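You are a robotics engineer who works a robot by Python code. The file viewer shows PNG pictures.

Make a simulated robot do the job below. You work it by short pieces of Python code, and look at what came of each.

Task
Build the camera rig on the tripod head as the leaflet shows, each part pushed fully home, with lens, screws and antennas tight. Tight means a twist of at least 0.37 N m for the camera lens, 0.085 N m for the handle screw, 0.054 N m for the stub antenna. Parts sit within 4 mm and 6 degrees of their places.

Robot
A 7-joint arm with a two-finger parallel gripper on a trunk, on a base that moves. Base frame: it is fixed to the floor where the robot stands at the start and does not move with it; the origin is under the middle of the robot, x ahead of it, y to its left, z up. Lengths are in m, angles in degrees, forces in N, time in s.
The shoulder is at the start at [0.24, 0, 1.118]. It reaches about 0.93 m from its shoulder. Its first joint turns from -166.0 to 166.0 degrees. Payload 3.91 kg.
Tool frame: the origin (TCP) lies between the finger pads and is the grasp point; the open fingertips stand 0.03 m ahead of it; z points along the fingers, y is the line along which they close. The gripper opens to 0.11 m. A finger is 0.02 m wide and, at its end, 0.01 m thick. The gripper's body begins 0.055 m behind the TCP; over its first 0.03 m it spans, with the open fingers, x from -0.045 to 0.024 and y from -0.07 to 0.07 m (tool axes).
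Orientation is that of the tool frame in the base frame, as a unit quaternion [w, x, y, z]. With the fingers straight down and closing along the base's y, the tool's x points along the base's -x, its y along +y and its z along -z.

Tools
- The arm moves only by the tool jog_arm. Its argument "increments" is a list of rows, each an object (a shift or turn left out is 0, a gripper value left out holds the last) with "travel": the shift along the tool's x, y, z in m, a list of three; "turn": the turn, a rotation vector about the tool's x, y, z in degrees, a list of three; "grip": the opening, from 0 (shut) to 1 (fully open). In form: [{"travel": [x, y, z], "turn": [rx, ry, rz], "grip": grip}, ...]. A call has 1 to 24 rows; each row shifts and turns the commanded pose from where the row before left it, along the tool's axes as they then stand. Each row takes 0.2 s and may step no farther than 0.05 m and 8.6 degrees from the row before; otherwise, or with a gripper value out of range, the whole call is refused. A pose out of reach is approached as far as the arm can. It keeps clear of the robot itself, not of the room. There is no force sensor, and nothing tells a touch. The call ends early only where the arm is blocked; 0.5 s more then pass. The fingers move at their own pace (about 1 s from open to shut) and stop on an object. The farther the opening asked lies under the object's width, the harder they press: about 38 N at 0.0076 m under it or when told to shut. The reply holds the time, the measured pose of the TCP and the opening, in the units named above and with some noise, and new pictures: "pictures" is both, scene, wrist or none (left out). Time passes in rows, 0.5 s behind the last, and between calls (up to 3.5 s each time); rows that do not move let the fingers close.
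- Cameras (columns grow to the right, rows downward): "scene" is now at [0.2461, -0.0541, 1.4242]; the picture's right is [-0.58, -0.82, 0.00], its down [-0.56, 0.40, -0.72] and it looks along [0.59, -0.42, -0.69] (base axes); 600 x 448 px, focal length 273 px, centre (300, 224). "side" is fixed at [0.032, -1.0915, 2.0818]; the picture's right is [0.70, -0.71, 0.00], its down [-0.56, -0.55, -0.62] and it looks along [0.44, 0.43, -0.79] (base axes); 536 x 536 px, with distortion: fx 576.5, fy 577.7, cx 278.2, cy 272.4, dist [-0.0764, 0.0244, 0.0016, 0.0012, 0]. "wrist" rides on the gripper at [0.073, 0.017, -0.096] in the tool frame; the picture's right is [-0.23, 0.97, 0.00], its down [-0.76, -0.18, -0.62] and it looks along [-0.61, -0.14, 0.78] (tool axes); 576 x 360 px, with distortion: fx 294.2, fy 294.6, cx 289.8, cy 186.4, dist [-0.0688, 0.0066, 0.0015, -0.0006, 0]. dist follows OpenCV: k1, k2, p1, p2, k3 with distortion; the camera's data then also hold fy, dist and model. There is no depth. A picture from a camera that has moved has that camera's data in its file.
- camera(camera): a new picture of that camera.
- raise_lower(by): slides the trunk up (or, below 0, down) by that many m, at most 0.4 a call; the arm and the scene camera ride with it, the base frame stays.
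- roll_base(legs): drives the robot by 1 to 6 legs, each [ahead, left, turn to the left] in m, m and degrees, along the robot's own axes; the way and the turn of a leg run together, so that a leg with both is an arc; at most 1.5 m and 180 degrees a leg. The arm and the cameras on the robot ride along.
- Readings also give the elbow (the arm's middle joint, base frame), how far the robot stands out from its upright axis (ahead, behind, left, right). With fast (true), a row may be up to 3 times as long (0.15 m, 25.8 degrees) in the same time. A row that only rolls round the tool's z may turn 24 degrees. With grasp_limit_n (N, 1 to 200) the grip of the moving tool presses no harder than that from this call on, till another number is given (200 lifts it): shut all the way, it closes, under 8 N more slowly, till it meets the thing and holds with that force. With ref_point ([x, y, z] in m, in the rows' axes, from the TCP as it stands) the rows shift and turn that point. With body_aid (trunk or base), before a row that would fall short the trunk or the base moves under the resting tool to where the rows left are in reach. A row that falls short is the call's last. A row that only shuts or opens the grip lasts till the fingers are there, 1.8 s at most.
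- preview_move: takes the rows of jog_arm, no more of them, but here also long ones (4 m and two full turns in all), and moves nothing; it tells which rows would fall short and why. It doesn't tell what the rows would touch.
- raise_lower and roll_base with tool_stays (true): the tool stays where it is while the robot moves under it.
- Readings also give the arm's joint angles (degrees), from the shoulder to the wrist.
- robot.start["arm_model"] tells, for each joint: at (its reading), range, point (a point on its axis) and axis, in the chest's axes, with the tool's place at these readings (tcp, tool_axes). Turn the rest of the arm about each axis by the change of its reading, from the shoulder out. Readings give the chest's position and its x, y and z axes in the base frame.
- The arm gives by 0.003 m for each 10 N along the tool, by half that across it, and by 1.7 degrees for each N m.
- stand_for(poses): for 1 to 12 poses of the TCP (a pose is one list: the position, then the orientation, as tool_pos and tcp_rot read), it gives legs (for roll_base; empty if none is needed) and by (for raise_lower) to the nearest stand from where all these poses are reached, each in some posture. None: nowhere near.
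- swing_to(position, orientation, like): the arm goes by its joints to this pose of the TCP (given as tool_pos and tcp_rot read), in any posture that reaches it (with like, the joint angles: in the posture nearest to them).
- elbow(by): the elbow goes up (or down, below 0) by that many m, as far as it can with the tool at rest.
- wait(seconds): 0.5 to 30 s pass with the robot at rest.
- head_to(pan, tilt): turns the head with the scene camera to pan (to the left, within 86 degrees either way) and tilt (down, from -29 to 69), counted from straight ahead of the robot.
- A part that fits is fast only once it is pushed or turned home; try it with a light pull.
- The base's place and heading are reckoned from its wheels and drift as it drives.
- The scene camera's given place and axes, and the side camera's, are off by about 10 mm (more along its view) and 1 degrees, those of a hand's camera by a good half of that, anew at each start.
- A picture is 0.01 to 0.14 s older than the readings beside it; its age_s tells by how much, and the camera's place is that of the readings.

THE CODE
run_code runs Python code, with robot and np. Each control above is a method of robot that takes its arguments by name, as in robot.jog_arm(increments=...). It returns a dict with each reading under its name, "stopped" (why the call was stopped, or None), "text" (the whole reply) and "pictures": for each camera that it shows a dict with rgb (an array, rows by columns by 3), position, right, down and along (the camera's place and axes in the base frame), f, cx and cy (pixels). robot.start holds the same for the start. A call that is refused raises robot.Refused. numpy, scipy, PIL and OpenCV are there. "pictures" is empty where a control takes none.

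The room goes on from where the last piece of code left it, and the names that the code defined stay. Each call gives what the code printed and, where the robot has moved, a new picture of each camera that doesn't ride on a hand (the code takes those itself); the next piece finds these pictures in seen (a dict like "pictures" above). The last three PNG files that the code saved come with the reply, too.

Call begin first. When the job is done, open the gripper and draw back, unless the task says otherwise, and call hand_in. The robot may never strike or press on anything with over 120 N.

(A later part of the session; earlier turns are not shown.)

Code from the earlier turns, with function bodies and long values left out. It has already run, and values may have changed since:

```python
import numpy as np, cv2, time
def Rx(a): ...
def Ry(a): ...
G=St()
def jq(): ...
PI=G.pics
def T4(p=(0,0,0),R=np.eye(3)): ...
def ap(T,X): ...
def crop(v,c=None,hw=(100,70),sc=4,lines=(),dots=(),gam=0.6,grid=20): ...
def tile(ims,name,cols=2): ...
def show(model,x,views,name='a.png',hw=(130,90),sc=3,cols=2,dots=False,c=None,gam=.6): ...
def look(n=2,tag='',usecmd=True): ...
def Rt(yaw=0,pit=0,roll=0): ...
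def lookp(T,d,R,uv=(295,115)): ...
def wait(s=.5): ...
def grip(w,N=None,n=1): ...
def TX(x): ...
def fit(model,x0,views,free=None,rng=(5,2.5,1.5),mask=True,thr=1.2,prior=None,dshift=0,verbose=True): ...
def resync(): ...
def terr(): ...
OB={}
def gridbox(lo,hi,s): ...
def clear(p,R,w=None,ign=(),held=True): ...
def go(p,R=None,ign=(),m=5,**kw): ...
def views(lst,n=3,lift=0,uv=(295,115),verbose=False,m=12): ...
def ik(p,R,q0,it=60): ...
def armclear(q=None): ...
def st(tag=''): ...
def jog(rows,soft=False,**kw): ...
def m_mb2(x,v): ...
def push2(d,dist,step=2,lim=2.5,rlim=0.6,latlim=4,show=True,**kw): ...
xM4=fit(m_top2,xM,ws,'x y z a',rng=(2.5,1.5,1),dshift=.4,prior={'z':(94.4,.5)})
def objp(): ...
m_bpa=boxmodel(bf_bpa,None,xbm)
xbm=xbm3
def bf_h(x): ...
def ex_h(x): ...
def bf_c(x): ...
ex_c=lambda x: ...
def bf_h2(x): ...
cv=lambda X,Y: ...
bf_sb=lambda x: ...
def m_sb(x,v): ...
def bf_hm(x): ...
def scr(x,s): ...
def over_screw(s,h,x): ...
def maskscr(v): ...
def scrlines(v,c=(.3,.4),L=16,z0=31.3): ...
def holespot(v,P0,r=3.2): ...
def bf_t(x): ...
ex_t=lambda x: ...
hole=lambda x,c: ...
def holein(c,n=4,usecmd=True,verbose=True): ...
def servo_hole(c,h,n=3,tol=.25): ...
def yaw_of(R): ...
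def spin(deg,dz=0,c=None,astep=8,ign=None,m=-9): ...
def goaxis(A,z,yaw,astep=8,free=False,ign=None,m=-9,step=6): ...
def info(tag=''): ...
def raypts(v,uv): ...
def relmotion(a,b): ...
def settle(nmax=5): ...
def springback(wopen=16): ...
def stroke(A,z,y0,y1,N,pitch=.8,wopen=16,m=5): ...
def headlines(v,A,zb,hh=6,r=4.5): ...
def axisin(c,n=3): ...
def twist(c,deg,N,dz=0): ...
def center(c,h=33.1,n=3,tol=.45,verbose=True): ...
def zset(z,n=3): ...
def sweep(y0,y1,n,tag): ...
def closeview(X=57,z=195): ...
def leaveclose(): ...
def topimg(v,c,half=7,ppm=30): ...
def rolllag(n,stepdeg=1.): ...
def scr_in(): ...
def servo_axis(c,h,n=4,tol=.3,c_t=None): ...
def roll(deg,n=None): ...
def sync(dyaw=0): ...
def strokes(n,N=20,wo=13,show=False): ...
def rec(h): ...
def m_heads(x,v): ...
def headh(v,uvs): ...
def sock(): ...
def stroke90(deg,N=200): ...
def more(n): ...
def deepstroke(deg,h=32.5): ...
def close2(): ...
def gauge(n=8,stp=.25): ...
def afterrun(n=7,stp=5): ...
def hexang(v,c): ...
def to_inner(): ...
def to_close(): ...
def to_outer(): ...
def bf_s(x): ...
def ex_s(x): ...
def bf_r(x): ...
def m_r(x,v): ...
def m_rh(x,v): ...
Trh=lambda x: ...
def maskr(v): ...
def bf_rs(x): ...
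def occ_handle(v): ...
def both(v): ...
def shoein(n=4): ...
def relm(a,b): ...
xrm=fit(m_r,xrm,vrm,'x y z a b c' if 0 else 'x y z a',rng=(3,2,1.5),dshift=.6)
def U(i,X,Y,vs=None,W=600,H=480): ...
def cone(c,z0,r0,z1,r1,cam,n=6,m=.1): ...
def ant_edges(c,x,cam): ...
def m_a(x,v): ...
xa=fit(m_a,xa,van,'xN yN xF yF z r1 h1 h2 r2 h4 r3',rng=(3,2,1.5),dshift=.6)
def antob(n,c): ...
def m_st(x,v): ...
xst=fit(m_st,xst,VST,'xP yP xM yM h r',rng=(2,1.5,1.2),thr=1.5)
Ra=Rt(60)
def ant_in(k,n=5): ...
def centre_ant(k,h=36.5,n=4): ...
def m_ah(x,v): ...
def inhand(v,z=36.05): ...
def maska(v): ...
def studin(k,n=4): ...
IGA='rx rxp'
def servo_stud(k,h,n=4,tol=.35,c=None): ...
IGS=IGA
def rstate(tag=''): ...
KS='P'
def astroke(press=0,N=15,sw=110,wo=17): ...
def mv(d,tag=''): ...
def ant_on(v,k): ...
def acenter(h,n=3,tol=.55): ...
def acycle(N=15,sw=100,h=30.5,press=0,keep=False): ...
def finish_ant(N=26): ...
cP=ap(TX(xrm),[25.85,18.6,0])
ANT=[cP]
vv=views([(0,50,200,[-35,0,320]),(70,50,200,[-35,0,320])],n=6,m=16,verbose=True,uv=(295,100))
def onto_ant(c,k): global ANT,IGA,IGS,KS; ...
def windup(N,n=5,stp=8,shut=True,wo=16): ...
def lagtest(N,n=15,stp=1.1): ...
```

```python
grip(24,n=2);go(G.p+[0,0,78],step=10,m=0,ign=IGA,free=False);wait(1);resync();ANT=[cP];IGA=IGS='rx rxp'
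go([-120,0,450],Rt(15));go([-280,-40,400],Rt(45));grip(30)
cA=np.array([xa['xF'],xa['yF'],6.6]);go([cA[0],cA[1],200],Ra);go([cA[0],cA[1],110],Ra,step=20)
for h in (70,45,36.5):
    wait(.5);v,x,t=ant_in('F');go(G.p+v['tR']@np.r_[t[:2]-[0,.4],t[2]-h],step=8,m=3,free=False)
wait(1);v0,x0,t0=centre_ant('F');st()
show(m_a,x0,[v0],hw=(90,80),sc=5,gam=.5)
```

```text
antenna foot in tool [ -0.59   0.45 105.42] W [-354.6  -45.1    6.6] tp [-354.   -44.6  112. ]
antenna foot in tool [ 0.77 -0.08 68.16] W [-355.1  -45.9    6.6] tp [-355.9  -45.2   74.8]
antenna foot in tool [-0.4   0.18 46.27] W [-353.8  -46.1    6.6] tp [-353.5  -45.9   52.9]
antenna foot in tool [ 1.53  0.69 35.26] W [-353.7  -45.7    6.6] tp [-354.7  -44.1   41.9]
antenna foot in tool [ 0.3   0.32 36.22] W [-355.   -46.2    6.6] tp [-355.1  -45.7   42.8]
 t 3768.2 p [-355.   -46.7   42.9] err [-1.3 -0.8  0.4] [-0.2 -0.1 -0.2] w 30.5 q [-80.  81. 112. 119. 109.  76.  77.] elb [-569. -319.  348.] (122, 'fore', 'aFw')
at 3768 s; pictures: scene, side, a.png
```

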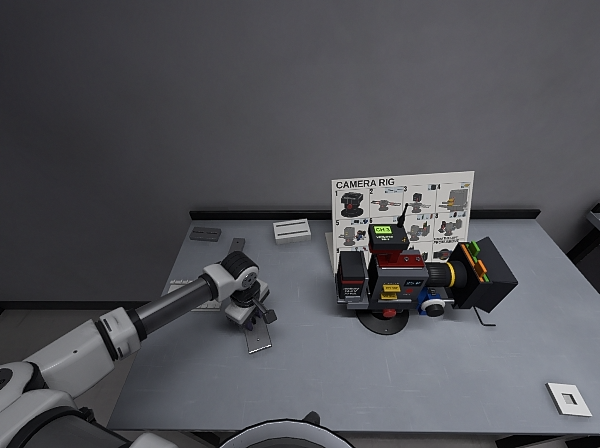

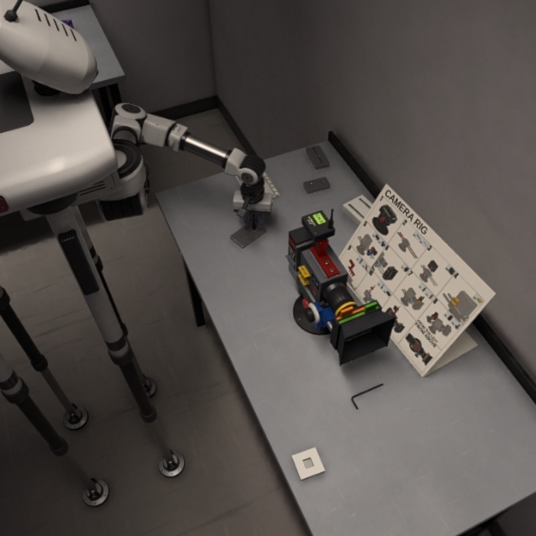

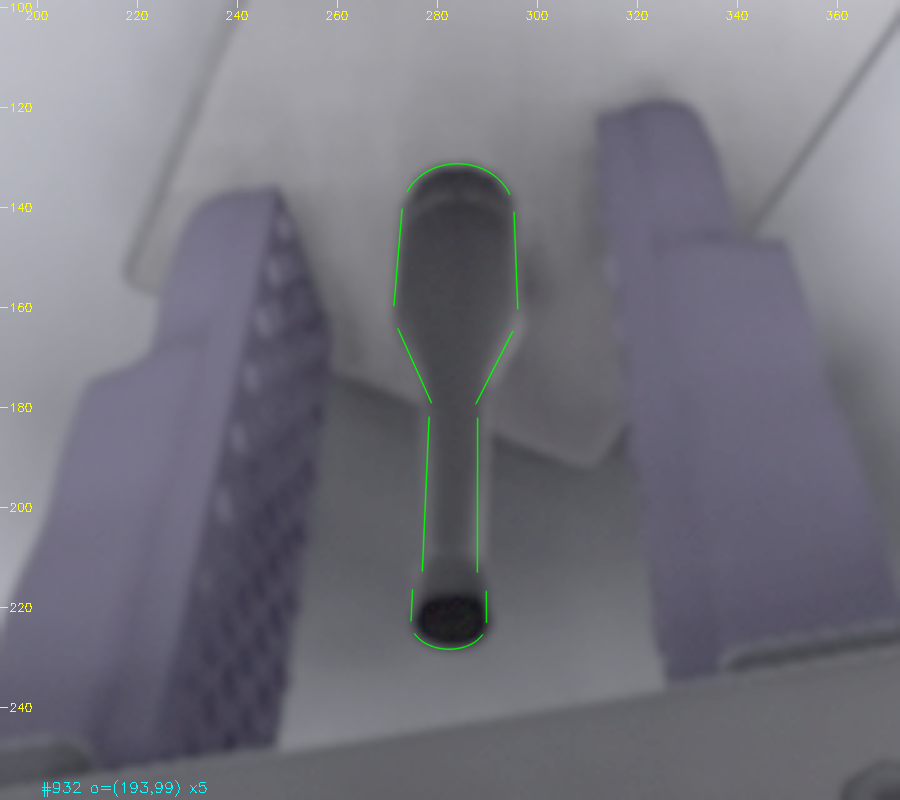

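```python
grip(16,n=2);grip(0,N=6,n=7);st('soft');grip(0,N=25,n=3);st('firm')
ok=push2([0,0,1],15,step=3,lim=2.5,ign='aFb aFw apl',m=0);print(ok)
if ok: go(G.p+[0,0,25],step=8,ign='aFb aFw apl',m=0)
wait();v2=look(8,usecmd=False);xh0=inhand(v0,t0[2]);xh2=inhand(v2,t0[2])
ca=t0[:2]+[xh2['x']-xh0['x'],xh2['y']-xh0['y']];print(ca)
for k in ('aFb','aFw'): OB.pop(k)
cM=ap(TX(xrm),[25.85,-18.9,0])
for y in (-50,-35,0,35,50): print(y,[clear(cM+[0,0,36],Rt(y),w=w,ign=('rx','rxp'))[0] for w in (12,17,24)])
tile([crop(x,(285,150),(60,95),4,gam=.5) for x in (v0,v2)],'a.png',3)
```

```text
soft t 3772.0 p [-355.   -46.7   42.9] err [-1.3 -0.8  0.4] [-0.2 -0.1 -0.2] w 12.2 q [-80.  81. 112. 119. 109.  76.  77.] elb [-569. -319.  348.] (122, 'fore', 'aFw')
firm t 3772.7 p [-355.1  -46.7   42.9] err [-1.4 -0.9  0.4] [-0.2 -0.1 -0.2] w 11.6 q [-80.  81. 112. 119. 109.  76.  77.] elb [-569. -319.  348.] (122, 'fore', 'aFw')
s 3.0 at [-354.8  -45.8   45.1] lag 0.4 lat [-1.1  0.1  0. ] drot [-0.  -0.   0.1] w 11.6
s 6.0 at [-355.   -45.2   49.1] lag -0.6 lat [-1.3  0.6  0. ] drot [-0. -0. -0.] w 11.6
s 9.0 at [-353.9  -45.1   52.5] lag -1.0 lat [-0.1  0.7  0. ] drot [-0.  -0.1  0.1] w 11.6
s 12.0 at [-354.9  -45.6   54.8] lag -0.3 lat [-1.2  0.2  0. ] drot [-0.1 -0.   0. ] w 11.6
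s 15.0 at [-354.4  -45.7   58.5] lag -1.0 lat [-0.7  0.1  0. ] drot [ 0.  0. -0.] w 11.6
True
fit n [30] med 0.39 x=0.23(0.18) y=0.87(0.09) b=0.02(0.23)
fit n [31] med 0.19 x=0.23(0.17) y=0.67(0.07) b=0.09(0.21)
[0.2883 0.1152]
-50 [(np.float64(8.1), 'fing', 'aPb'), (np.float64(6.5), 'fing', 'aPb'), (np.float64(5.5), 'fing', 'aPb')]
-35 [(np.float64(12.1), 'fing', 'aPb'), (np.float64(12.1), 'fing', 'aPb'), (np.float64(12.1), 'fing', 'aPb')]
0 [(np.float64(21.1), 'fing', 'aPb'), (np.float64(21.2), 'fing', 'aPb'), (np.float64(21.9), 'fing', 'aPb')]
35 [(np.float64(12.1), 'fing', 'aPb'), (np.float64(12.1), 'fing', 'aPb'), (np.float64(12.1), 'fing', 'aPb')]
50 [(np.float64(8.1), 'fing', 'aPb'), (np.float64(6.5), 'fing', 'aPb'), (np.float64(5.5), 'fing', 'aPb')]
at 3777 s; pictures: scene, side, a.png
```

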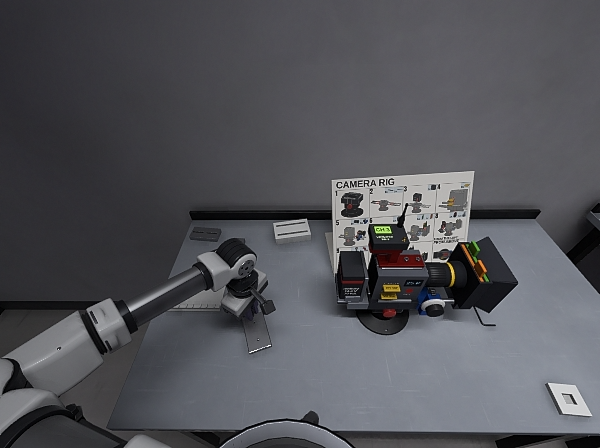

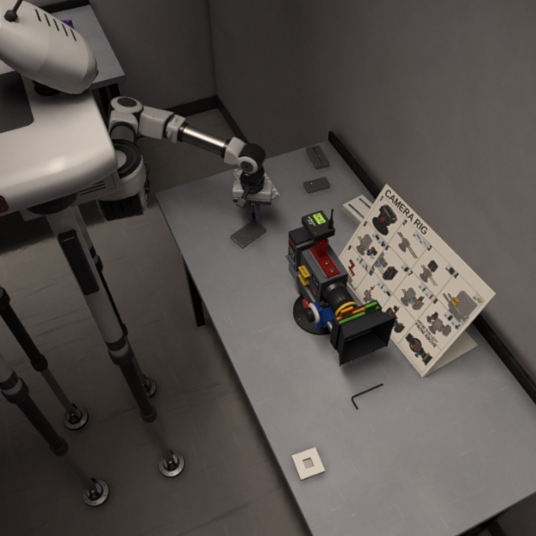

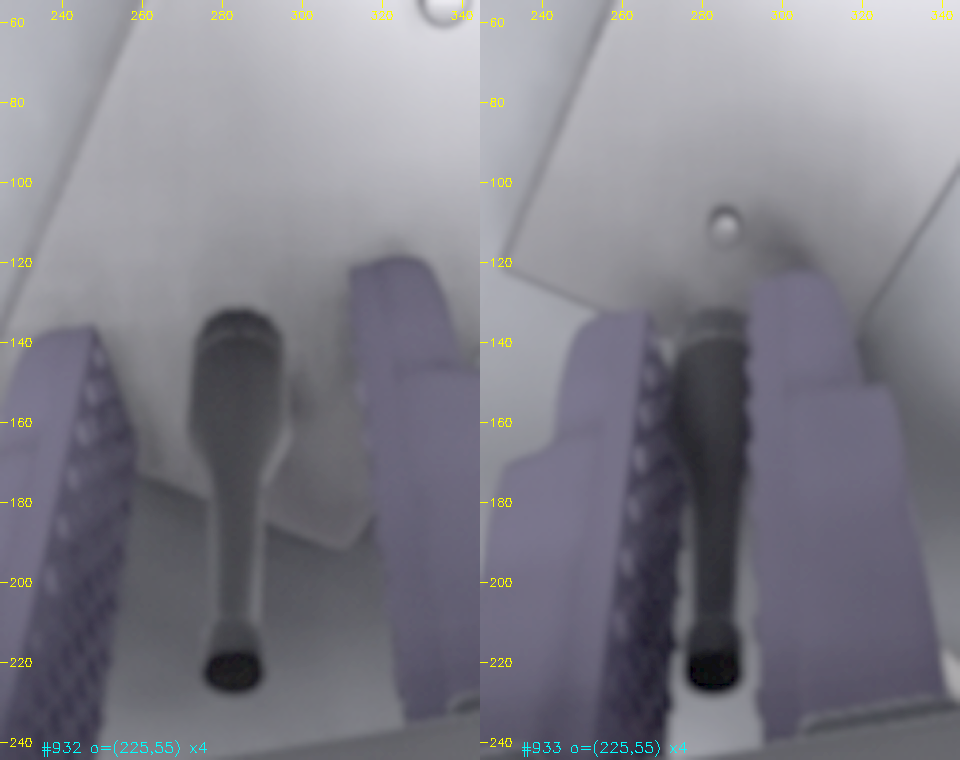

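```python
ca=np.array([.25,.38]);G.held=gridbox([-6,-6,10],[6,6,37],6);KS='M';ANT=[]
go([G.p[0],G.p[1],200],Ra,step=20);go([-280,-40,400],Rt(45));go([-120,-30,445],Rt(15));go([-19.5,-19,430],Rt(0));G.yaw=0
go([-19.5,-19,368],step=10);wait(1);resync()
v,t=servo_stud('M',44,2);show(m_r,v['_x'],[v],hw=(110,90),sc=5,gam=.5)
v,t=servo_stud('M',37.5,5)
```

```text
stud top in tool [ 0.87  0.77 47.59] tp [-18.3 -17.5 369.1]
stud top in tool [ 0.06  0.35 43.83] tp [-20.  -19.9 364.6]
stud top in tool [ 0.05  0.33 43.82] tp [-20.  -19.9 364.6]
stud top in tool [ 1.07 -0.17 37.59] tp [-20.  -18.1 358.3]
stud top in tool [ 0.1   0.85 36.6 ] tp [-19.3 -18.7 357.9]
stud top in tool [ 0.21  0.8  37.5 ] tp [-18.5 -19.1 357.9]
stud top in tool [ 0.21  0.82 37.49] tp [-18.5 -19.1 357.9]
at 3793 s; pictures: scene, side, a.png
```

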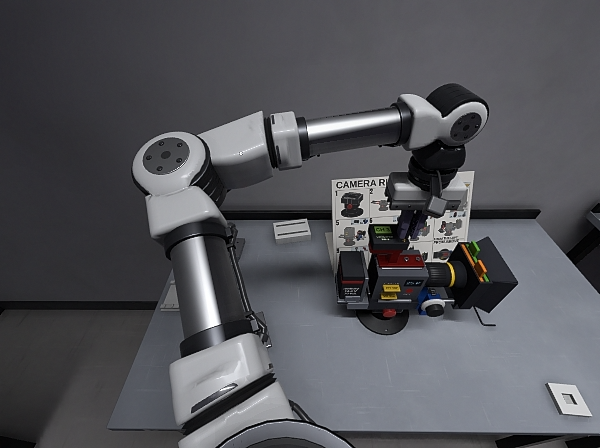

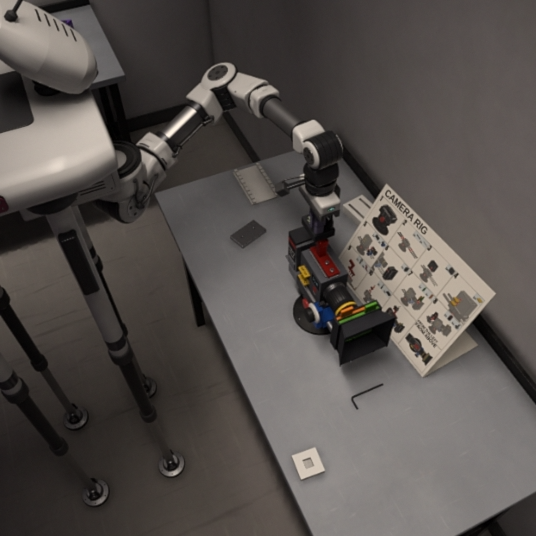

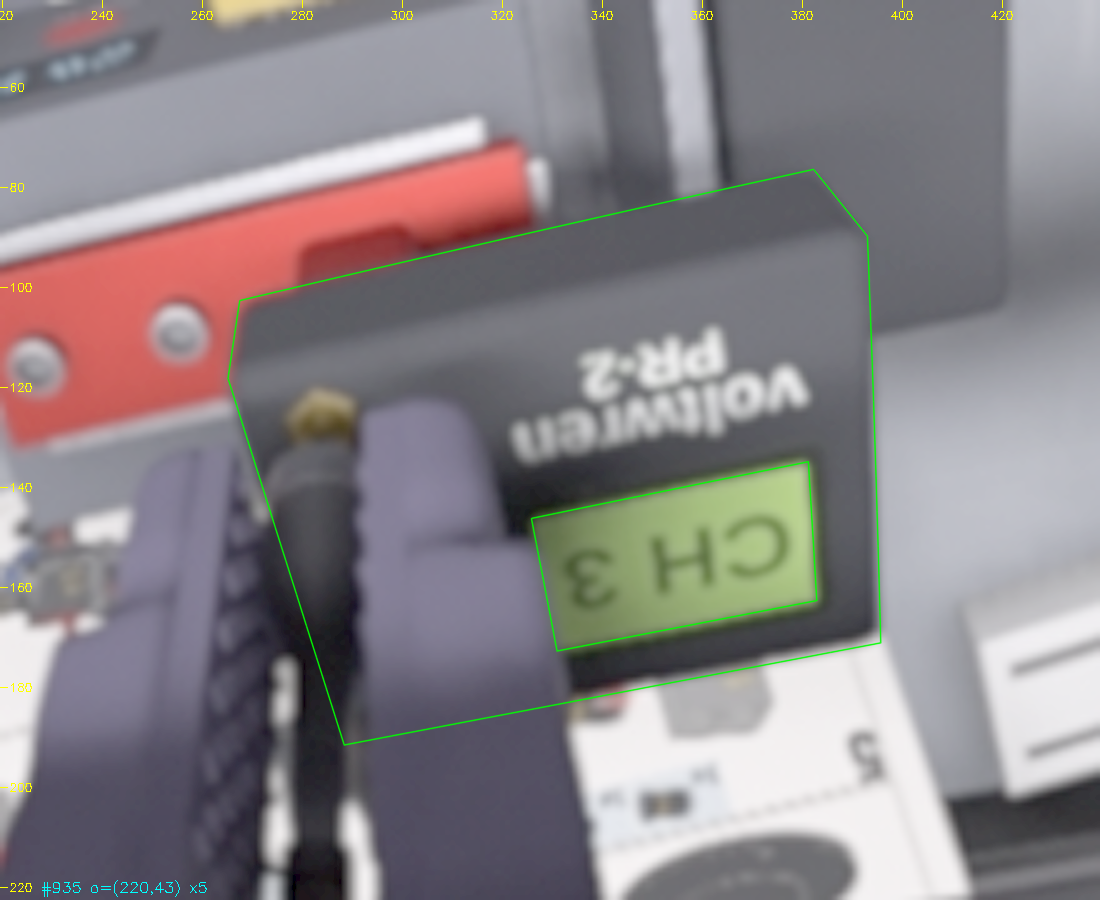

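```python
ok=push2([0,0,-1],10,step=1.25,lim=1.9,ign=IGA,m=0);print(ok)
v,t=studin('M');print(t.round(2))
```

```text
s 1.2 at [-19.8 -18.2 357.5] lag -1.3 lat [-1.  0.  0.] drot [-0.  -0.1 -0. ] w 11.6
s 2.5 at [-19.8 -18.7 357. ] lag -0.6 lat [-1.  -0.4  0. ] drot [-0. -0. -0.] w 11.6
s 3.8 at [-20.6 -19.6 354.8] lag -1.4 lat [-1.8 -1.4  0. ] drot [-0.  -0.  -0.1] w 11.6
s 5.0 at [-19.8 -19.4 354.8] lag -0.3 lat [-1.  -1.1  0. ] drot [ 0.   0.1 -0.1] w 11.6
s 6.2 at [-19.7 -19.8 352.4] lag -1.4 lat [-0.9 -1.6  0. ] drot [-0.   0.  -0.1] w 11.6
s 7.5 at [-19.8 -19.9 352.4] lag -0.2 lat [-1.  -1.7  0. ] drot [ 0.   0.  -0.1] w 11.6
s 8.8 at [-19.8 -19.9 352.3] lag 1.0 lat [-1.  -1.7  0. ] drot [ 0.  -0.1 -0.1] w 11.6
s 10.0 at [-19.8 -20.6 353. ] lag 2.9 lat [-1.  -2.4  0. ] drot [ 0.1 -0.1 -0. ] w 11.6
False
[ 0.05  0.53 31.81]
at 3797 s; pictures: scene, side
```

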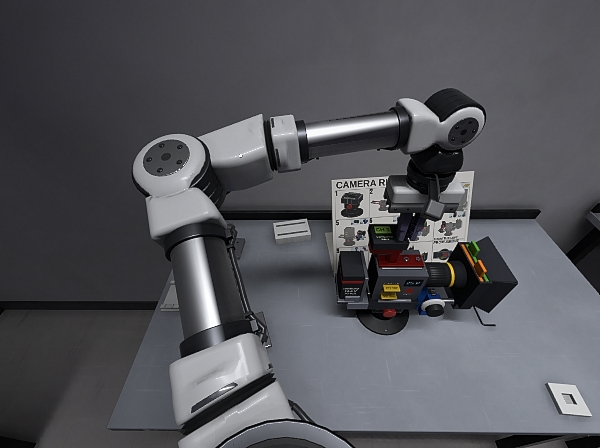

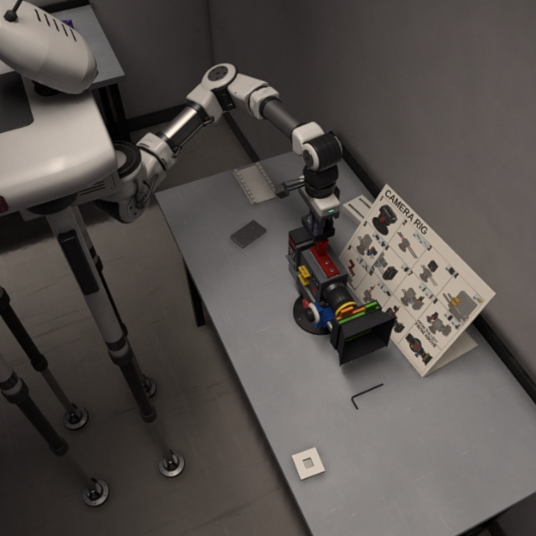

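```python
G.held=None
go(G.p+[0,-.6,2.2],m=0,ign=IGA,free=False);info('eased')
jog(roll(-42,5)+[{}]);sync(42);rstate('ccw')
jog(roll(84,9)+[{}]);sync(-84);rstate('cw')
jog([{'grip':24/110},{},{'travel':[0,0,-.001]}]+roll(-42,4)+[{}]);sync(42)
for i in range(3): acycle(sw=84,h=31,press=1)
acycle(sw=84,h=30.7,keep=True)
a=look(4,usecmd=False);maska(a);e,r=terr();mv([0,0,e[2]+2.2],'pull');mv([0,0,-2.2],'back')
jog([{'grip':24/110},{}]+roll(-42,4)+[{}]);sync(42)
v,t=acenter(30.5);m_,x_,v2=ant_on(v,KS);show(m_,x_,[v2],hw=(90,80),sc=5,gam=.5)
```

```text
eased yaw 0 at [-19.8 -20.6 353. ] e [-1.  -1.8  0.8] r [ 0.05 -0.15 -0.04] w 11.6 q7 97.4
ccw yaw 42 stud in tool [-0.79  0.32 31.53] e [ 0.6 -1.6  0.6] r [ 0.1 -0.1  0.1] w 11.6 rx [-44.9  -1.2 314.3]
cw yaw -42 stud in tool [-0.62  0.51 30.7 ] e [-0.6 -0.7 -0. ] r [0.  0.2 0. ] w 11.5 rx [-45.4   0.2 314.5]
fit n [45] med 0.49 z=2.72(0.41) b=0.59(0.17) c=-1.29(0.62)
   centred [-0.4  0.1 30.9] e shut [0.1 0.8 1.9] e turned [-0.3  0.6  1.6] rz -0.16 after-run 0.0 w 11.5
fit n [46] med 0.50 z=2.50(0.43) b=0.59(0.20) c=-1.60(0.74)
   centred [ 0.2  0.1 30.5] e shut [0.4 0.3 0.6] e turned [ 0.1  0.4 -0.1] rz -0.22 after-run -0.1 w 11.3
fit n [46] med 0.49 z=2.76(0.40) b=0.50(0.18) c=-0.76(0.68)
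   centred [ 0.1  0.4 30.3] e shut [1.2 0.6 2.6] e turned [ 0.2 -0.1  1.7] rz -0.07 after-run 0.0 w 11.6
fit n [47] med 0.57 z=2.31(0.41) b=0.56(0.16) c=-0.79(0.61)
   centred [ 0.   0.4 30.4] e shut [ 0.1  0.1 -0. ] e turned [-0.4 -0.3 -0.3] rz 0.15 after-run -0.2 w 11.5
pull cmd [-19.3 -19.3 352.6] e [-0.5 -0.2 -2.1] moved [0.01 0.01 0.08] [-0.05  0.03  0.02]
back cmd [-19.3 -19.3 350.4] e [-0.5 -0.3  0. ] moved [-0.02  0.06 -0.03] [-0.02 -0.03  0.02]
fit n [48] med 0.46 z=2.05(0.36) b=1.06(0.36) c=-3.33(1.36)
at 3841 s; pictures: scene, side, a.png
```

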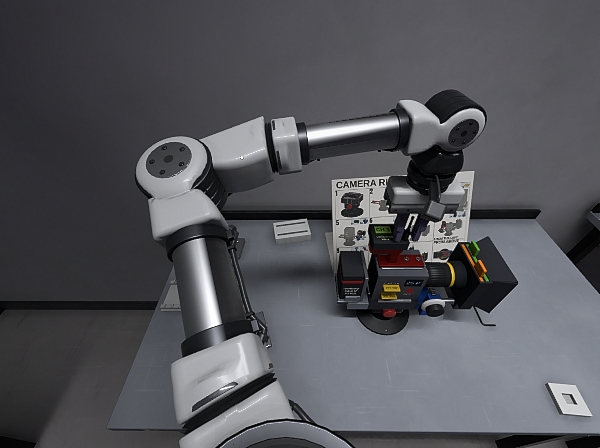

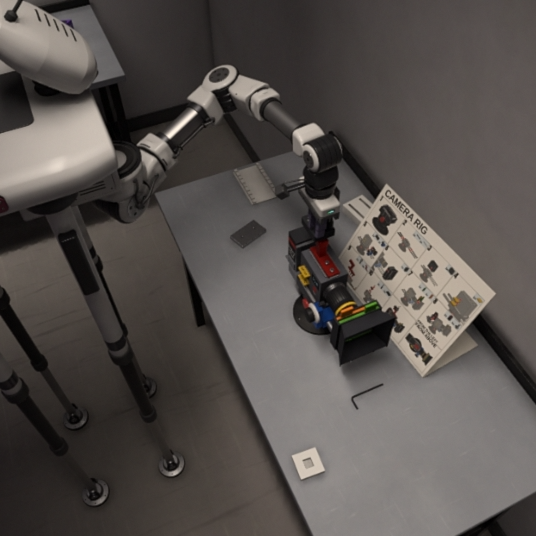

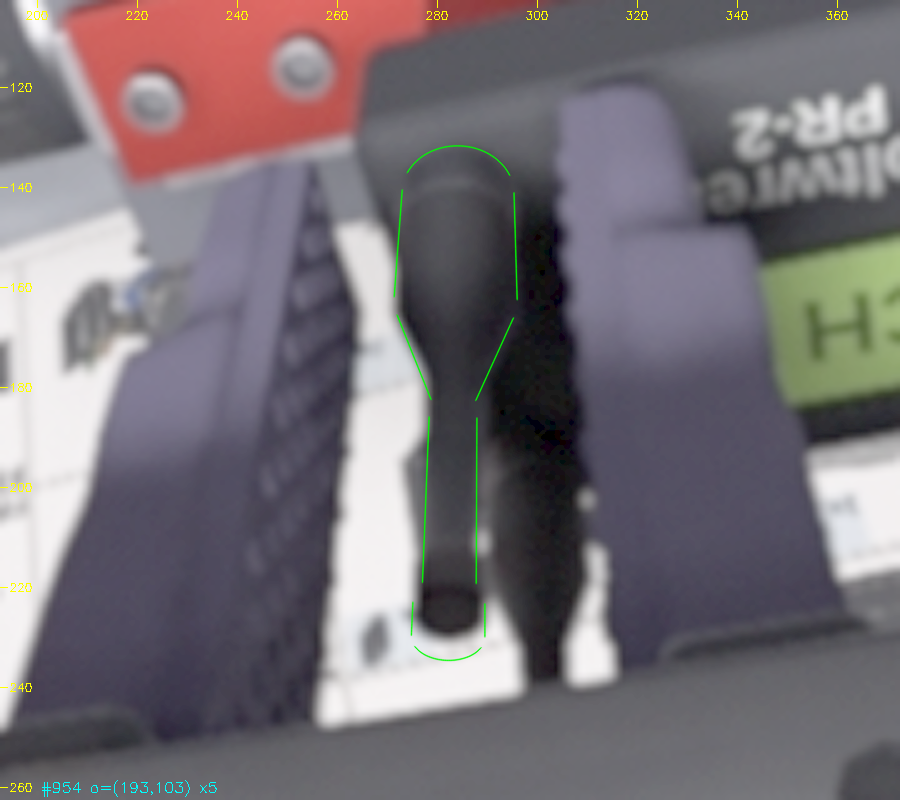

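```python
def ant_on(v,k):
    v2=dict(v);v2.pop('_ok',None);T=TX(v['_x']);m0=np.zeros(v['rgb'].shape[:2],np.uint8);m0[100:236,270:298]=255;v2['mask']=m0
    def m(x,vv): return T@T4([25.85+x['x'],xst['y'+k]+x['y'],x['z']],Ry(x['b'])@Rx(x['c'])),lambda cam:ant_edges([0,0,0],xa,cam)
    x=fit(m,dict(x=0,y=0,z=1.8,b=0,c=0),[v2],'z b',rng=(2.5,1.8,1.3),verbose=False);print('height %.2f'%x['z'],end='');return m,x,v2
for i in range(13): acycle(sw=84,h=max(29,30.2-.15*i),N=15 if i<9 else 18)
v,t=acenter(29);m_,x_,v2=ant_on(v,KS);show(m_,x_,[v2],hw=(90,80),sc=5,gam=.5)
```

```text
height 3.05   centred [ 0.1  0.3 29.8] e shut [-0.3  0.7 -1.2] e turned [ 0.1  0.4 -0.7] rz 0.07 after-run 0.0 w 11.9
height 3.05   centred [-0.1  0.1 29.9] e shut [0.2 0.9 0.2] e turned [0.2 0.7 0.3] rz -0.09 after-run 0.0 w 11.5
height 2.80   centred [ 0.7  0.6 29.2] e shut [-0.6  0.7 -0.6] e turned [-0.7  0.3 -0. ] rz -0.19 after-run 0.0 w 11.6
height 2.54   centred [-0.4  0.6 29.5] e shut [ 0.  -0.5  0.4] e turned [ 0.3 -0.7 -0.2] rz 0.19 after-run -0.2 w 11.3
height 2.51   centred [ 0.4  0.6 29.4] e shut [ 0.5 -1.3 -0.2] e turned [-1.  -0.1 -0.5] rz -0.38 after-run 0.0 w 11.4
height 2.32   centred [ 0.3  0.  29.5] e shut [ 0.   0.3 -0.1] e turned [-0.5  0.2 -0.2] rz 0.11 after-run 0.0 w 11.6
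height 2.08   centred [-0.6  0.8 29.1] e shut [ 0.1  0.8 -0.7] e turned [-1.   0.7 -0.5] rz -0.15 after-run 0.0 w 11.4
height 2.05   centred [ 0.2 -0.  29.7] e shut [0.7 2.  1. ] e turned [ 0.1 -0.4  0.7] rz 0.21 after-run 0.0 w 11.8
height 1.68   centred [-0.1  0.  28.9] e shut [ 0.1  0.5 -0.3] e turned [-1.  -0.6 -0.7] rz 0.15 after-run -0.1 w 11.5
height 1.81   centred [-0.4  0.1 29.2] e shut [1.8 1.1 0.5] e turned [1.2 0.7 1.2] rz 0.17 after-run 0.0 w 11.5
height 1.65   centred [-0.5  0.8 29.1] e shut [ 0.   0.4 -0.1] e turned [-1.  -0.4  0.8] rz 0.17 after-run 0.1 w 11.6
height 1.72   centred [-0.2  0.6 28.9] e shut [-0.5  0.8 -0.7] e turned [-1.3  0.  -0.4] rz 0.29 after-run -0.1 w 11.6
height 1.75   centred [ 0.3  0.3 29.3] e shut [ 0.8  0.2 -0.6] e turned [ 0.4 -0.1 -0.3] rz -0.22 after-run -0.1 w 11.8
height 1.75
at 3962 s; pictures: scene, side, a.png
```

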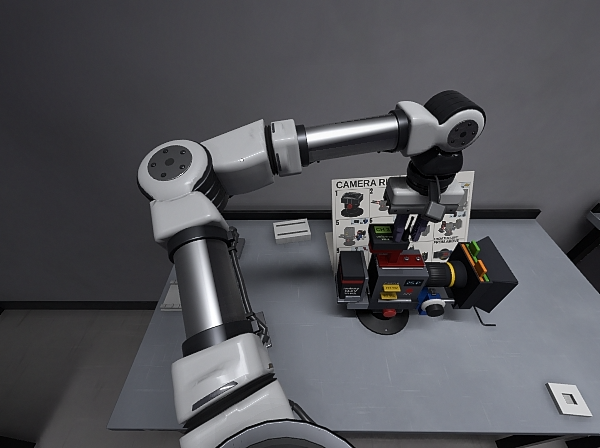

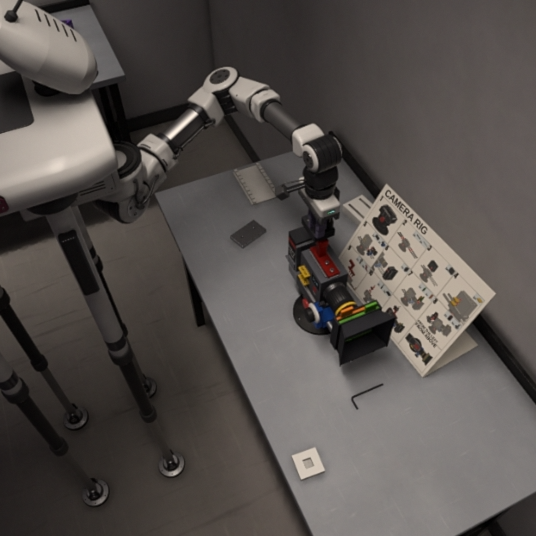

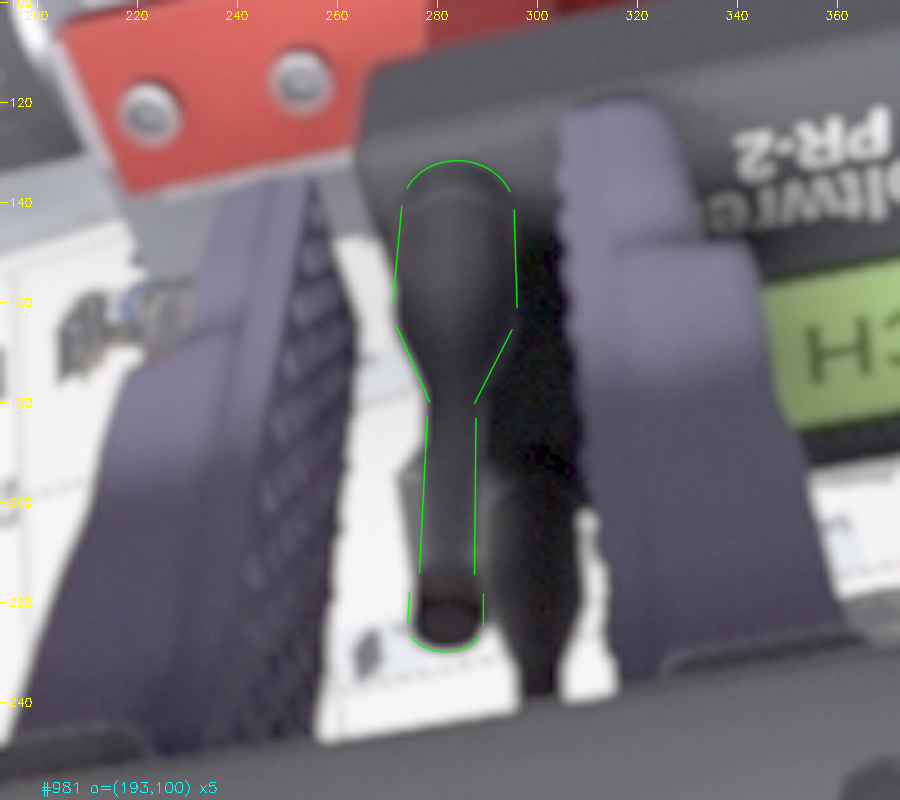

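```python
acycle(sw=70,h=29,N=26);acycle(sw=70,h=29,N=26)
v,t=acenter(29);ant_on(v,KS);print();grip(16,n=2);lagtest(26,n=20)
```

```text
height 1.73   centred [ 0.3  0.4 28.7] e shut [ 0.4  0.6 -0.3] e turned [-0.2 -0.1 -0.2] rz -0.03 after-run -0.1 w 11.2
height 1.72   centred [ 0.4  0.1 28.6] e shut [ 0.3 -0.6 -0.3] e turned [-0.  -0.5  0.1] rz 0.11 after-run -0.1 w 11.6
height 1.79
open [ 0.1  0.2  0.2  0.4  0.2  0.4  0.1  0.   0.2  0.2  0.3  0.2  0.2  0.3  0.2  0.4  0.2  0.3 -0.1  0.1] mean 0.21
shut [0.5 0.3 0.5 0.4 0.4 0.6 0.6 0.5 0.3 0.5 0.3 0.4 0.1 0.4 0.2 0.4 0.3 0.3 0.3 0.3] mean 0.37
open [ 0.2  0.2  0.3  0.1 -0.   0.2  0.2  0.3  0.2  0.1  0.2  0.2  0.1  0.1  0.2  0.4  0.3  0.3  0.4  0.2] mean 0.19
twist about 0.10 Nm
at 4018 s; pictures: scene, side
```

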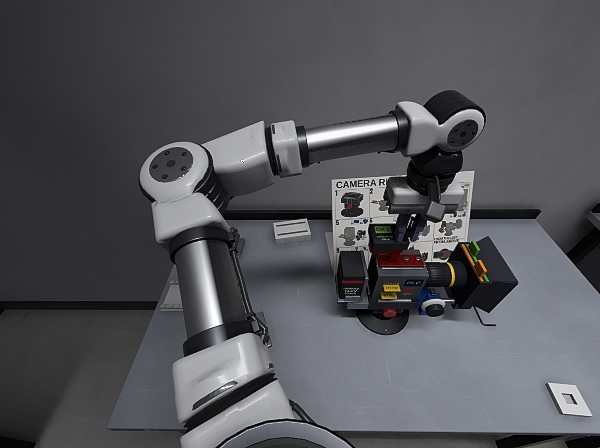

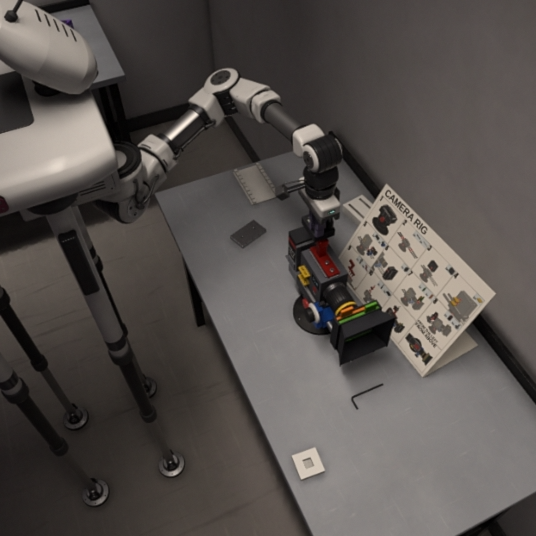

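```python
acenter(29);jog(roll(-6,1)+[{},{'grip':0},{},{}],grasp_limit_n=26);sync(6)
a=look(4,usecmd=False);maska(a);e,r=terr();mv([0,0,e[2]+1.9],'pull');mv([0,0,-1.9],'back')
jog(roll(16,4)+[{}]);sync(-16);jog([{'grip':24/110},{},{}]+roll(-10,1));sync(10)
go(G.p+[0,0,78],step=10,m=0,ign=IGA,free=False);wait(1);resync();antob('aM',cM);st()
```

```text
pull cmd [-19.  -18.4 350.6] e [ 0.2 -0.3 -1.8] moved [0.   0.   0.03] [ 0.    0.01 -0.  ]
back cmd [-19.  -18.4 348.7] e [ 0.2 -0.3  0. ] moved [-0.06  0.08 -0.09] [-0.03 -0.06  0.02]
 t 4026.6 p [-20.6 -20.2 425.8] err [-0.5 -0.   0.2] [-0.1  0.  -0. ] w 23.2 q [-28. 108.  71. 105.  67. 102.  98.] elb [-361. -102.  540.] (187, 'fore', 'aMw')
at 4027 s; pictures: scene, side
```

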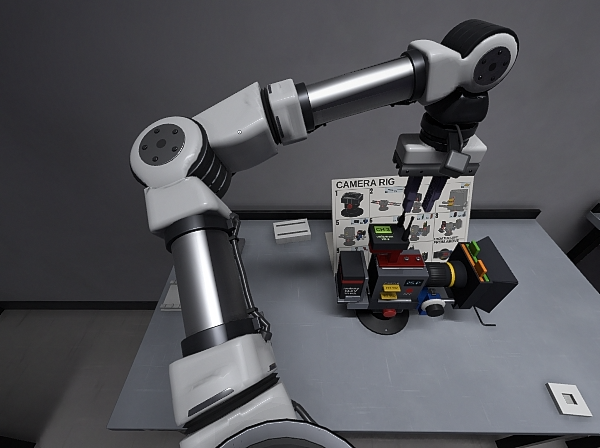

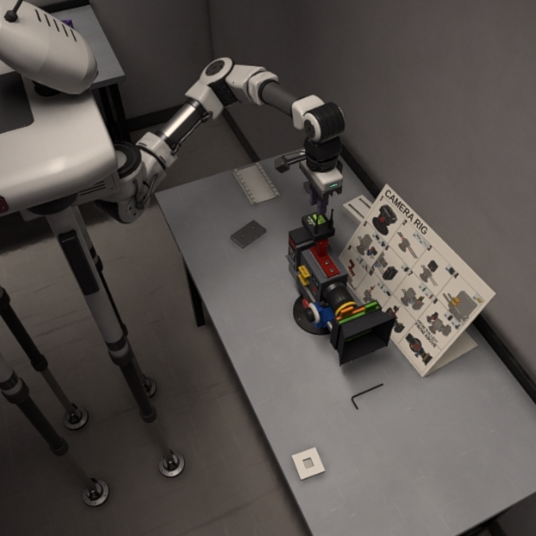

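```python
grip(70);IGA=IGS='';ANT=[]
go([-20,-60,440],Rt(0,10))
va_=views([(0,50,235,[-30,0,330]),(45,45,235,[-30,0,330])],n=6,m=18,verbose=True,uv=(295,100))
go(G.p+[0,-40,60])
vmb=views([(0,10,230,[165,0,170]),(20,35,230,[165,0,170]),(-20,25,230,[165,0,170])],n=4,m=18,verbose=True,uv=(295,100))
print({k:round(v,1) for k,v in xM4.items() if k in 'xyzab'})
xMf=fit(m_mb2,xM4,vmb,'x y z a b')
tile([crop(x,np.array([-30,0,330.]),(110,90),4,gam=.5) for x in va_],'a.png')
show(m_mb2,xMf,vmb,'b.png',hw=(150,120),sc=2,cols=3,gam=.5)
```

```text
d=235 t 4030.8 p [-25.2 -98.  398.1] err [0.4 1.  1.3] [-0.3 -0.  -0.1] w 69.7 q [-30. 117.  72. 145. 104. 102.  63.] elb [-356. -123.  588.] (214, 'fore', 'aMw')
d=235 t 4033.3 p [ 41.  -62.5 405. ] err [ 1.8 -0.2  0.4] [-0.   0.1 -0. ] w 69.7 q [ -3. 123.  92. 111.  83. 116.  34.] elb [-210. -110.  613.] (174, 'fore', 'aMw')
STOPPED/SHORT: None
t: 4033.7
tool_pos: [0.6708, -0.6054, 1.1607]
tcp_rot: [0.377, -0.161, 0.909, 0.068]
gripper_width: 0.0697
joint angles: [-3.0, 123.4, 91.8, 111.2, 82.8, 115.7, 34.1]
elbow: [0.7339, -0.3604, 1.3658]
out of reach, approached as far as the arm can: row 1 (row 1: joint 2, 6 at its end (1 is at the shoulder); short by 0.021 m and 0.0 degrees)
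joints allow a turn about the tool's z of: [130.0, -200.0]
trunk travel left (down, up): [-0.685, -0.003]
robot x, y, heading: [0.2504, -0.1162, -24.4]
stands out: [0.64, 0.34, 0.34, 0.43]
chest position: [0.3753, -0.1733, 1.1697]
chest axes: [[0.909, -0.4167, 0.0001], [0.4167, 0.909, 0.0], [-0.0001, 0.0001, 1.0]]
head pan, tilt: [0.0, 45.0]
Traceback (most recent call last):
  File "code51", line 55, in go
    return _go(p,R,**kw)
  File "code24", line 16, in go
    r=goto(pb,Rb,step/1000,astep,grip,nmin,**kw)
  File "code5", line 39, in goto
    return jog(rows_to(G.cp,G.cR,np.array(p,float),R,step,astep,nmin,grip),**kw)
  File "code95", line 12, in jog
    if not soft: raise Stop(r['stopped'] or 'short')
                 ^^^^^^^^^^^^^^^^^^^^^^^^^^^^^^^^^^^
Stop: short
at 4034 s; pictures: scene, side
```

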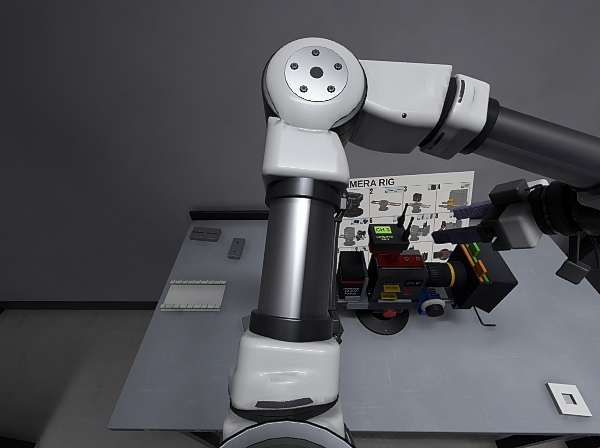

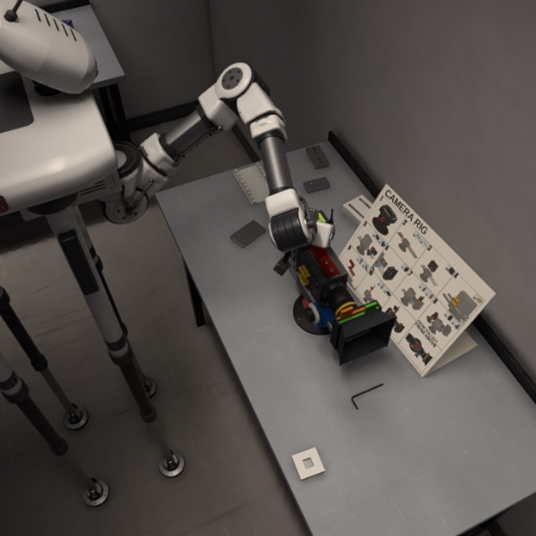

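```python
wait(1);resync();st()
go([90,-60,400],Rt(30,25));go([150,-60,370],Rt(10,10));st()
vmb=views([(0,10,230,[165,0,170]),(20,35,230,[165,0,170]),(-20,25,230,[165,0,170])],n=4,m=18,verbose=True,uv=(295,100))
print({k:round(v,1) for k,v in xM4.items() if k in 'xyzab'})
xMf=fit(m_mb2,xM4,vmb,'x y z a b')
tile([crop(x,np.array([-30,0,330.]),(110,90),4,gam=.5) for x in va_],'a.png')
show(m_mb2,xMf,vmb,'b.png',hw=(150,120),sc=2,cols=3,gam=.5)
```

```text
t 4034.7 p [ 40.5 -63.9 407.6] err [ 0.9 -0.1  0.5] [-0.  -0.1 -0.1] w 69.7 q [ -3. 123.  92. 111.  83. 116.  34.] elb [-210. -111.  614.] (176, 'fore', 'aMw')
 t 4037.6 p [149.3 -58.8 371. ] err [-0.4  0.6  0.6] [ 0.1 -0.   0.2] w 69.7 q [ -2. 107.  82.  99.  81.  98.  72.] elb [-203.  -71.  529.] (124, 'fore', 'aMw')
d=238 t 4039.1 p [169.7 -31.7 286.3] err [ 0.3  2.  -0.1] [-0.2  0.  -0.1] w 69.7 q [  0. 101.  89.  96.  89.  91.  84.] elb [-193.  -60.  483.] (58, 'fore', 'aMw')
d=270 t 4041.3 p [ 202.7 -101.2  279.9] err [-0.7 -0.7  1.1] [-0.1  0.  -0.1] w 69.7 q [ 18. 107. 100. 101.  99. 102.  45.] elb [-92. -94. 518.] (100, 'fore', 'aMw')
d=254 t 4043.6 p [144.1 -71.3 285.7] err [1.5 0.4 0.9] [-0.1  0.1  0. ] w 69.7 q [ -7. 106.  91. 118. 101.  82.  87.] elb [-236.  -66.  516.] (90, 'fore', 'aMw')
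{'x': 153.1, 'y': -0.1, 'z': 94.4, 'a': -0.3, 'b': 0.3}
fit n [94, 83, 109] med 0.46 x=153.35(0.14) y=-0.14(0.16) z=94.60(0.11) a=-0.23(0.07) b=-0.03(0.07)
at 4044 s; pictures: scene, side, a.png, b.png
```

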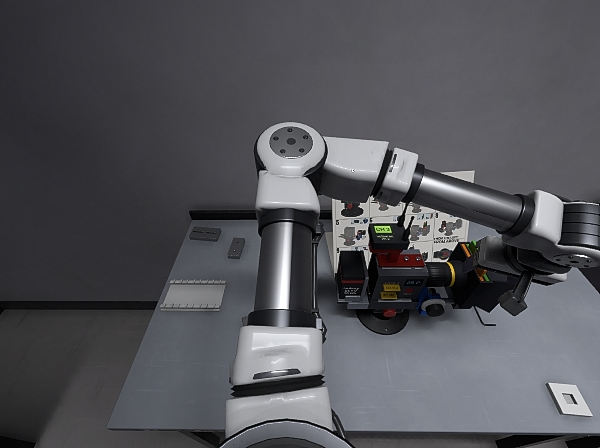

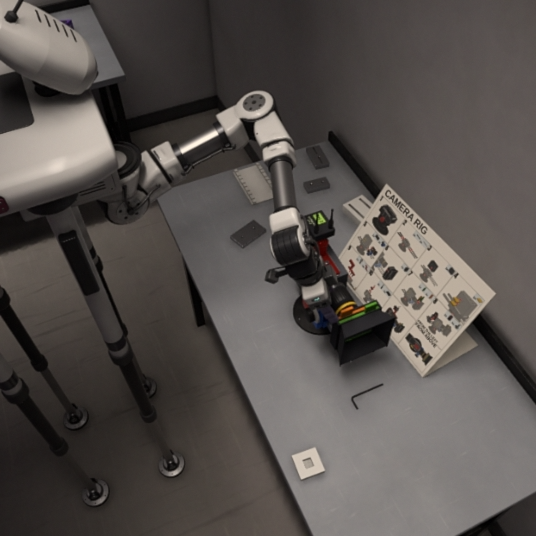

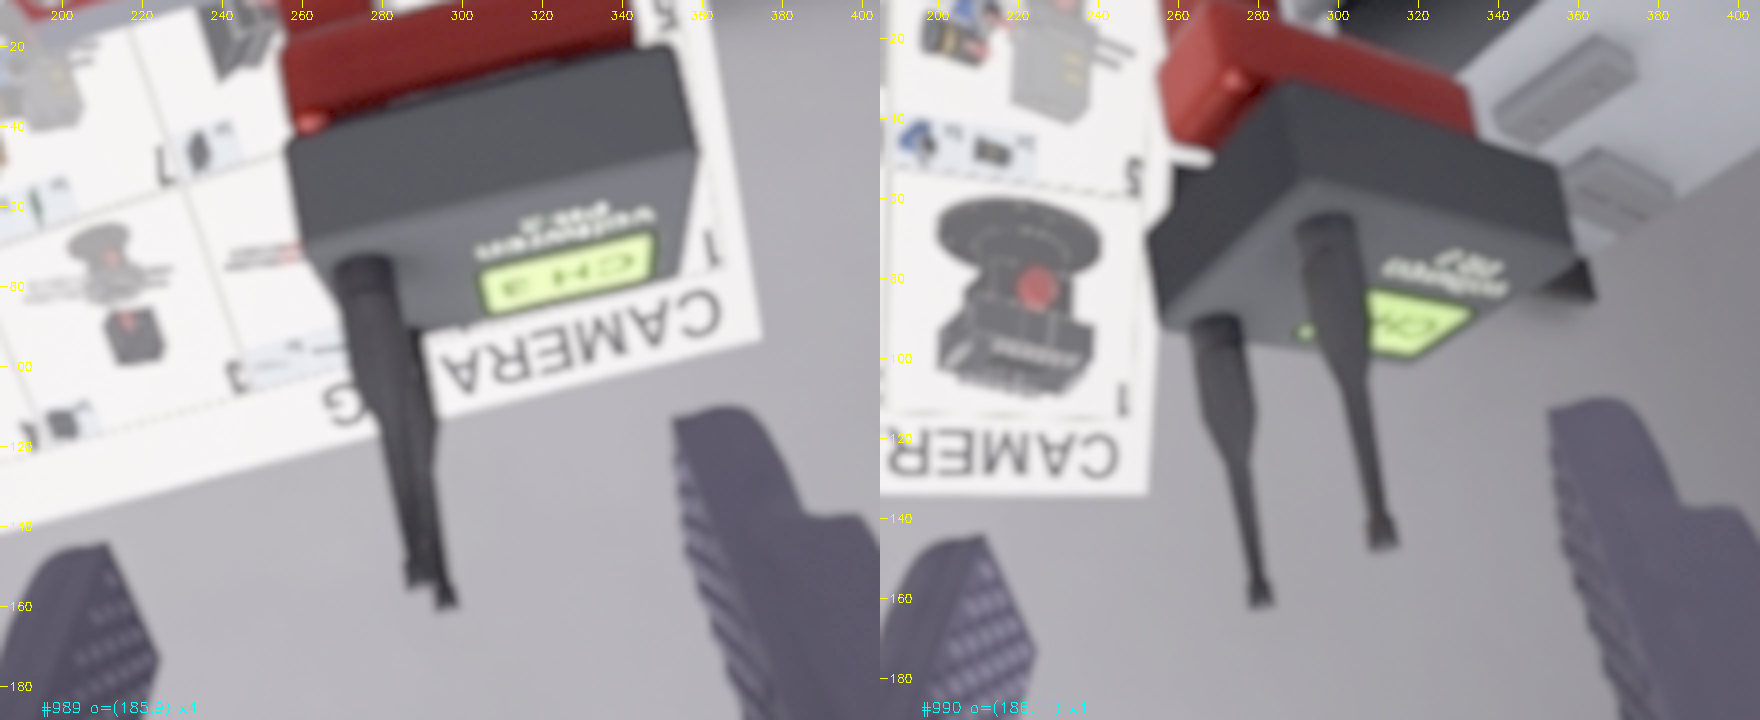

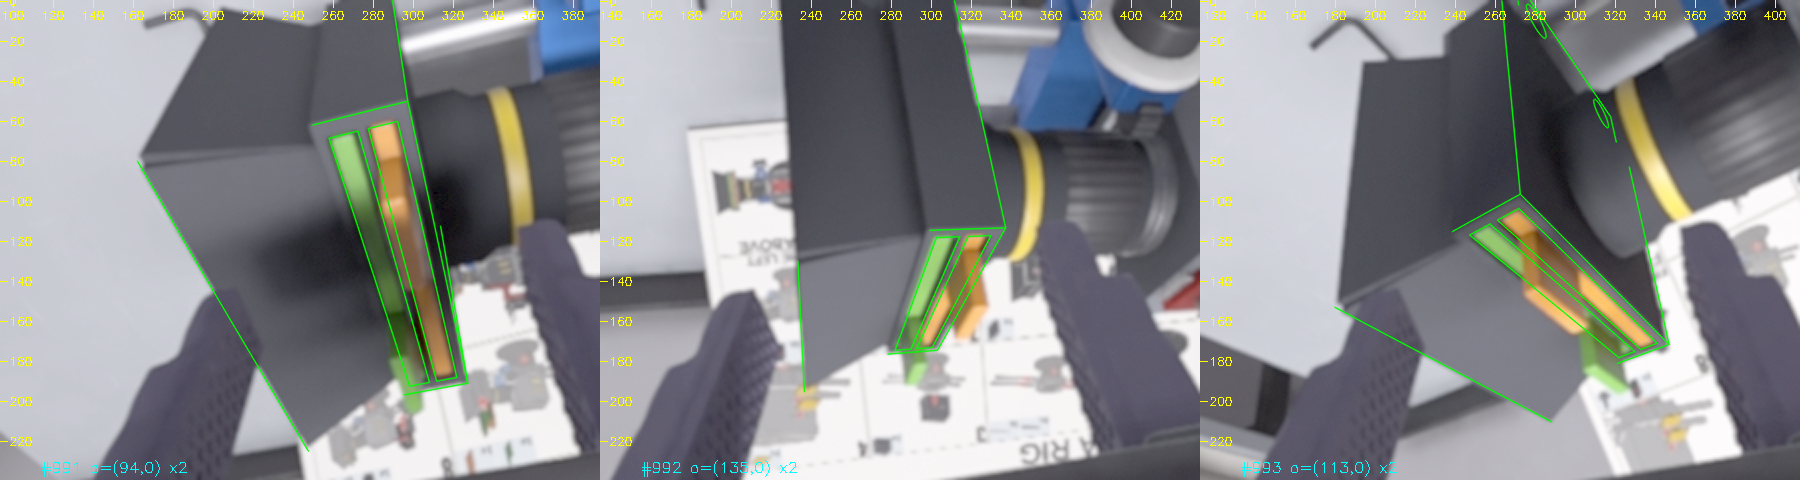

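```python
for yaw,pit,d,T_ in ((0,20,190,[65,-45,100]),(0,30,210,[65,-45,100]),(0,25,220,[-100,-30,130]),(0,40,230,[0,-40,150])):
    R=Rt(yaw,pit);p=lookp(T_,d,R,(295,115));q=ik(p,R,jq());print(p.round(0),clear(p,R)[:1],None if q is None else (q.round(0),armclear(q)[:2]))
```

```text
[ 71. -74. 167.] [(np.float64(1.6), 'fing', 'ffk')] (array([-11.,  99., 104., 123., 109.,  81.,  65.]), [(37, 'fore', 'aMw'), (46, 'fore', 'aMb')])
[  69. -101.  173.] [(np.float64(-0.0), 'fing', 'ffk')] (array([ -6., 101., 107., 130., 117.,  87.,  53.]), [(69, 'fore', 'aMw'), (77, 'fore', 'aMb')])
[-97. -87. 214.] [(np.float64(21.0), 'fing', 'cardA')] (array([-43., 105.,  98., 147., 113.,  80.,  72.]), [(111, 'fore', 'aMw'), (111, 'fore', 'rx')])
[   3. -126.  220.] [(np.float64(37.5), 'fing', 'ffk')] (array([-13., 109., 105., 145., 121.,  94.,  44.]), [(131, 'fore', 'aMw'), (139, 'fore', 'rx')])
at 4044 s; pictures: none, as the robot has not moved
```

```python
go([120,-130,280],Rt(0,25))
vff=views([(0,28,225,[65,-45,100]),(0,38,235,[0,-40,140]),(0,25,240,[-100,-30,130]),(-15,30,250,[-110,-30,120])],n=5,m=16,verbose=True)
print({k:round(v,1) for k,v in xbm.items() if k in 'xyzab'});xbf=fit(m_bpa,xbm,vff[2:],'x y z a b')
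tile([crop(x,None,(200,125),2.3,gam=.55) for x in (vff[0],PI[431],vff[1],vff[2])],'a.png',2)
show(m_bpa,xbf,vff[2:],'b.png',hw=(130,110),sc=3,gam=.5)
```

```text
d=249 t 4046.5 p [  68.4 -131.3  197.7] err [ 1.9 -1.5 -0.4] [ 0.  -0.1 -0. ] w 69.7 q [ -6. 104. 103. 133. 111.  88.  51.] elb [-231.  -60.  496.] (88, 'fore', 'aMw')
d=235 t 4048.0 p [   3.2 -126.8  216.2] err [0.9 0.9 0.6] [-0.3 -0.3 -0. ] w 69.7 q [-13. 109. 105. 145. 119.  91.  45.] elb [-272.  -72.  528.] (129, 'fore', 'aMw')
0 25 [ -98.2574 -102.3648  226.6326] would fall short: row 1 (row 1: joint 4 at its end (1 is at the shoulder); short by 0.081 m and 10.0 degrees; the last pose is in reach with the trunk
-15 30 [-132.0183 -115.8414  215.7631] would fall short: row 1 (row 1: joint 4 at its end (1 is at the shoulder); short by 0.123 m and 15.0 degrees; the last pose is in reach with the trunk
{'x': -60.1, 'y': 0.3, 'z': 96.1, 'a': 0.1, 'b': -0.2}
fit n [] med 0.00 x=-60.11(50.00) y=0.31(50.00) z=96.07(50.00) a=0.11(50.00) b=-0.19(50.00)
Traceback (most recent call last):
  File "code363", line 4, in <module>
    tile([crop(x,None,(200,125),2.3,gam=.55) for x in (vff[0],PI[431],vff[1],vff[2])],'a.png',2)
                                                                             ~~~^^^
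IndexError: list index out of range
at 4048 s; pictures: scene, side
```

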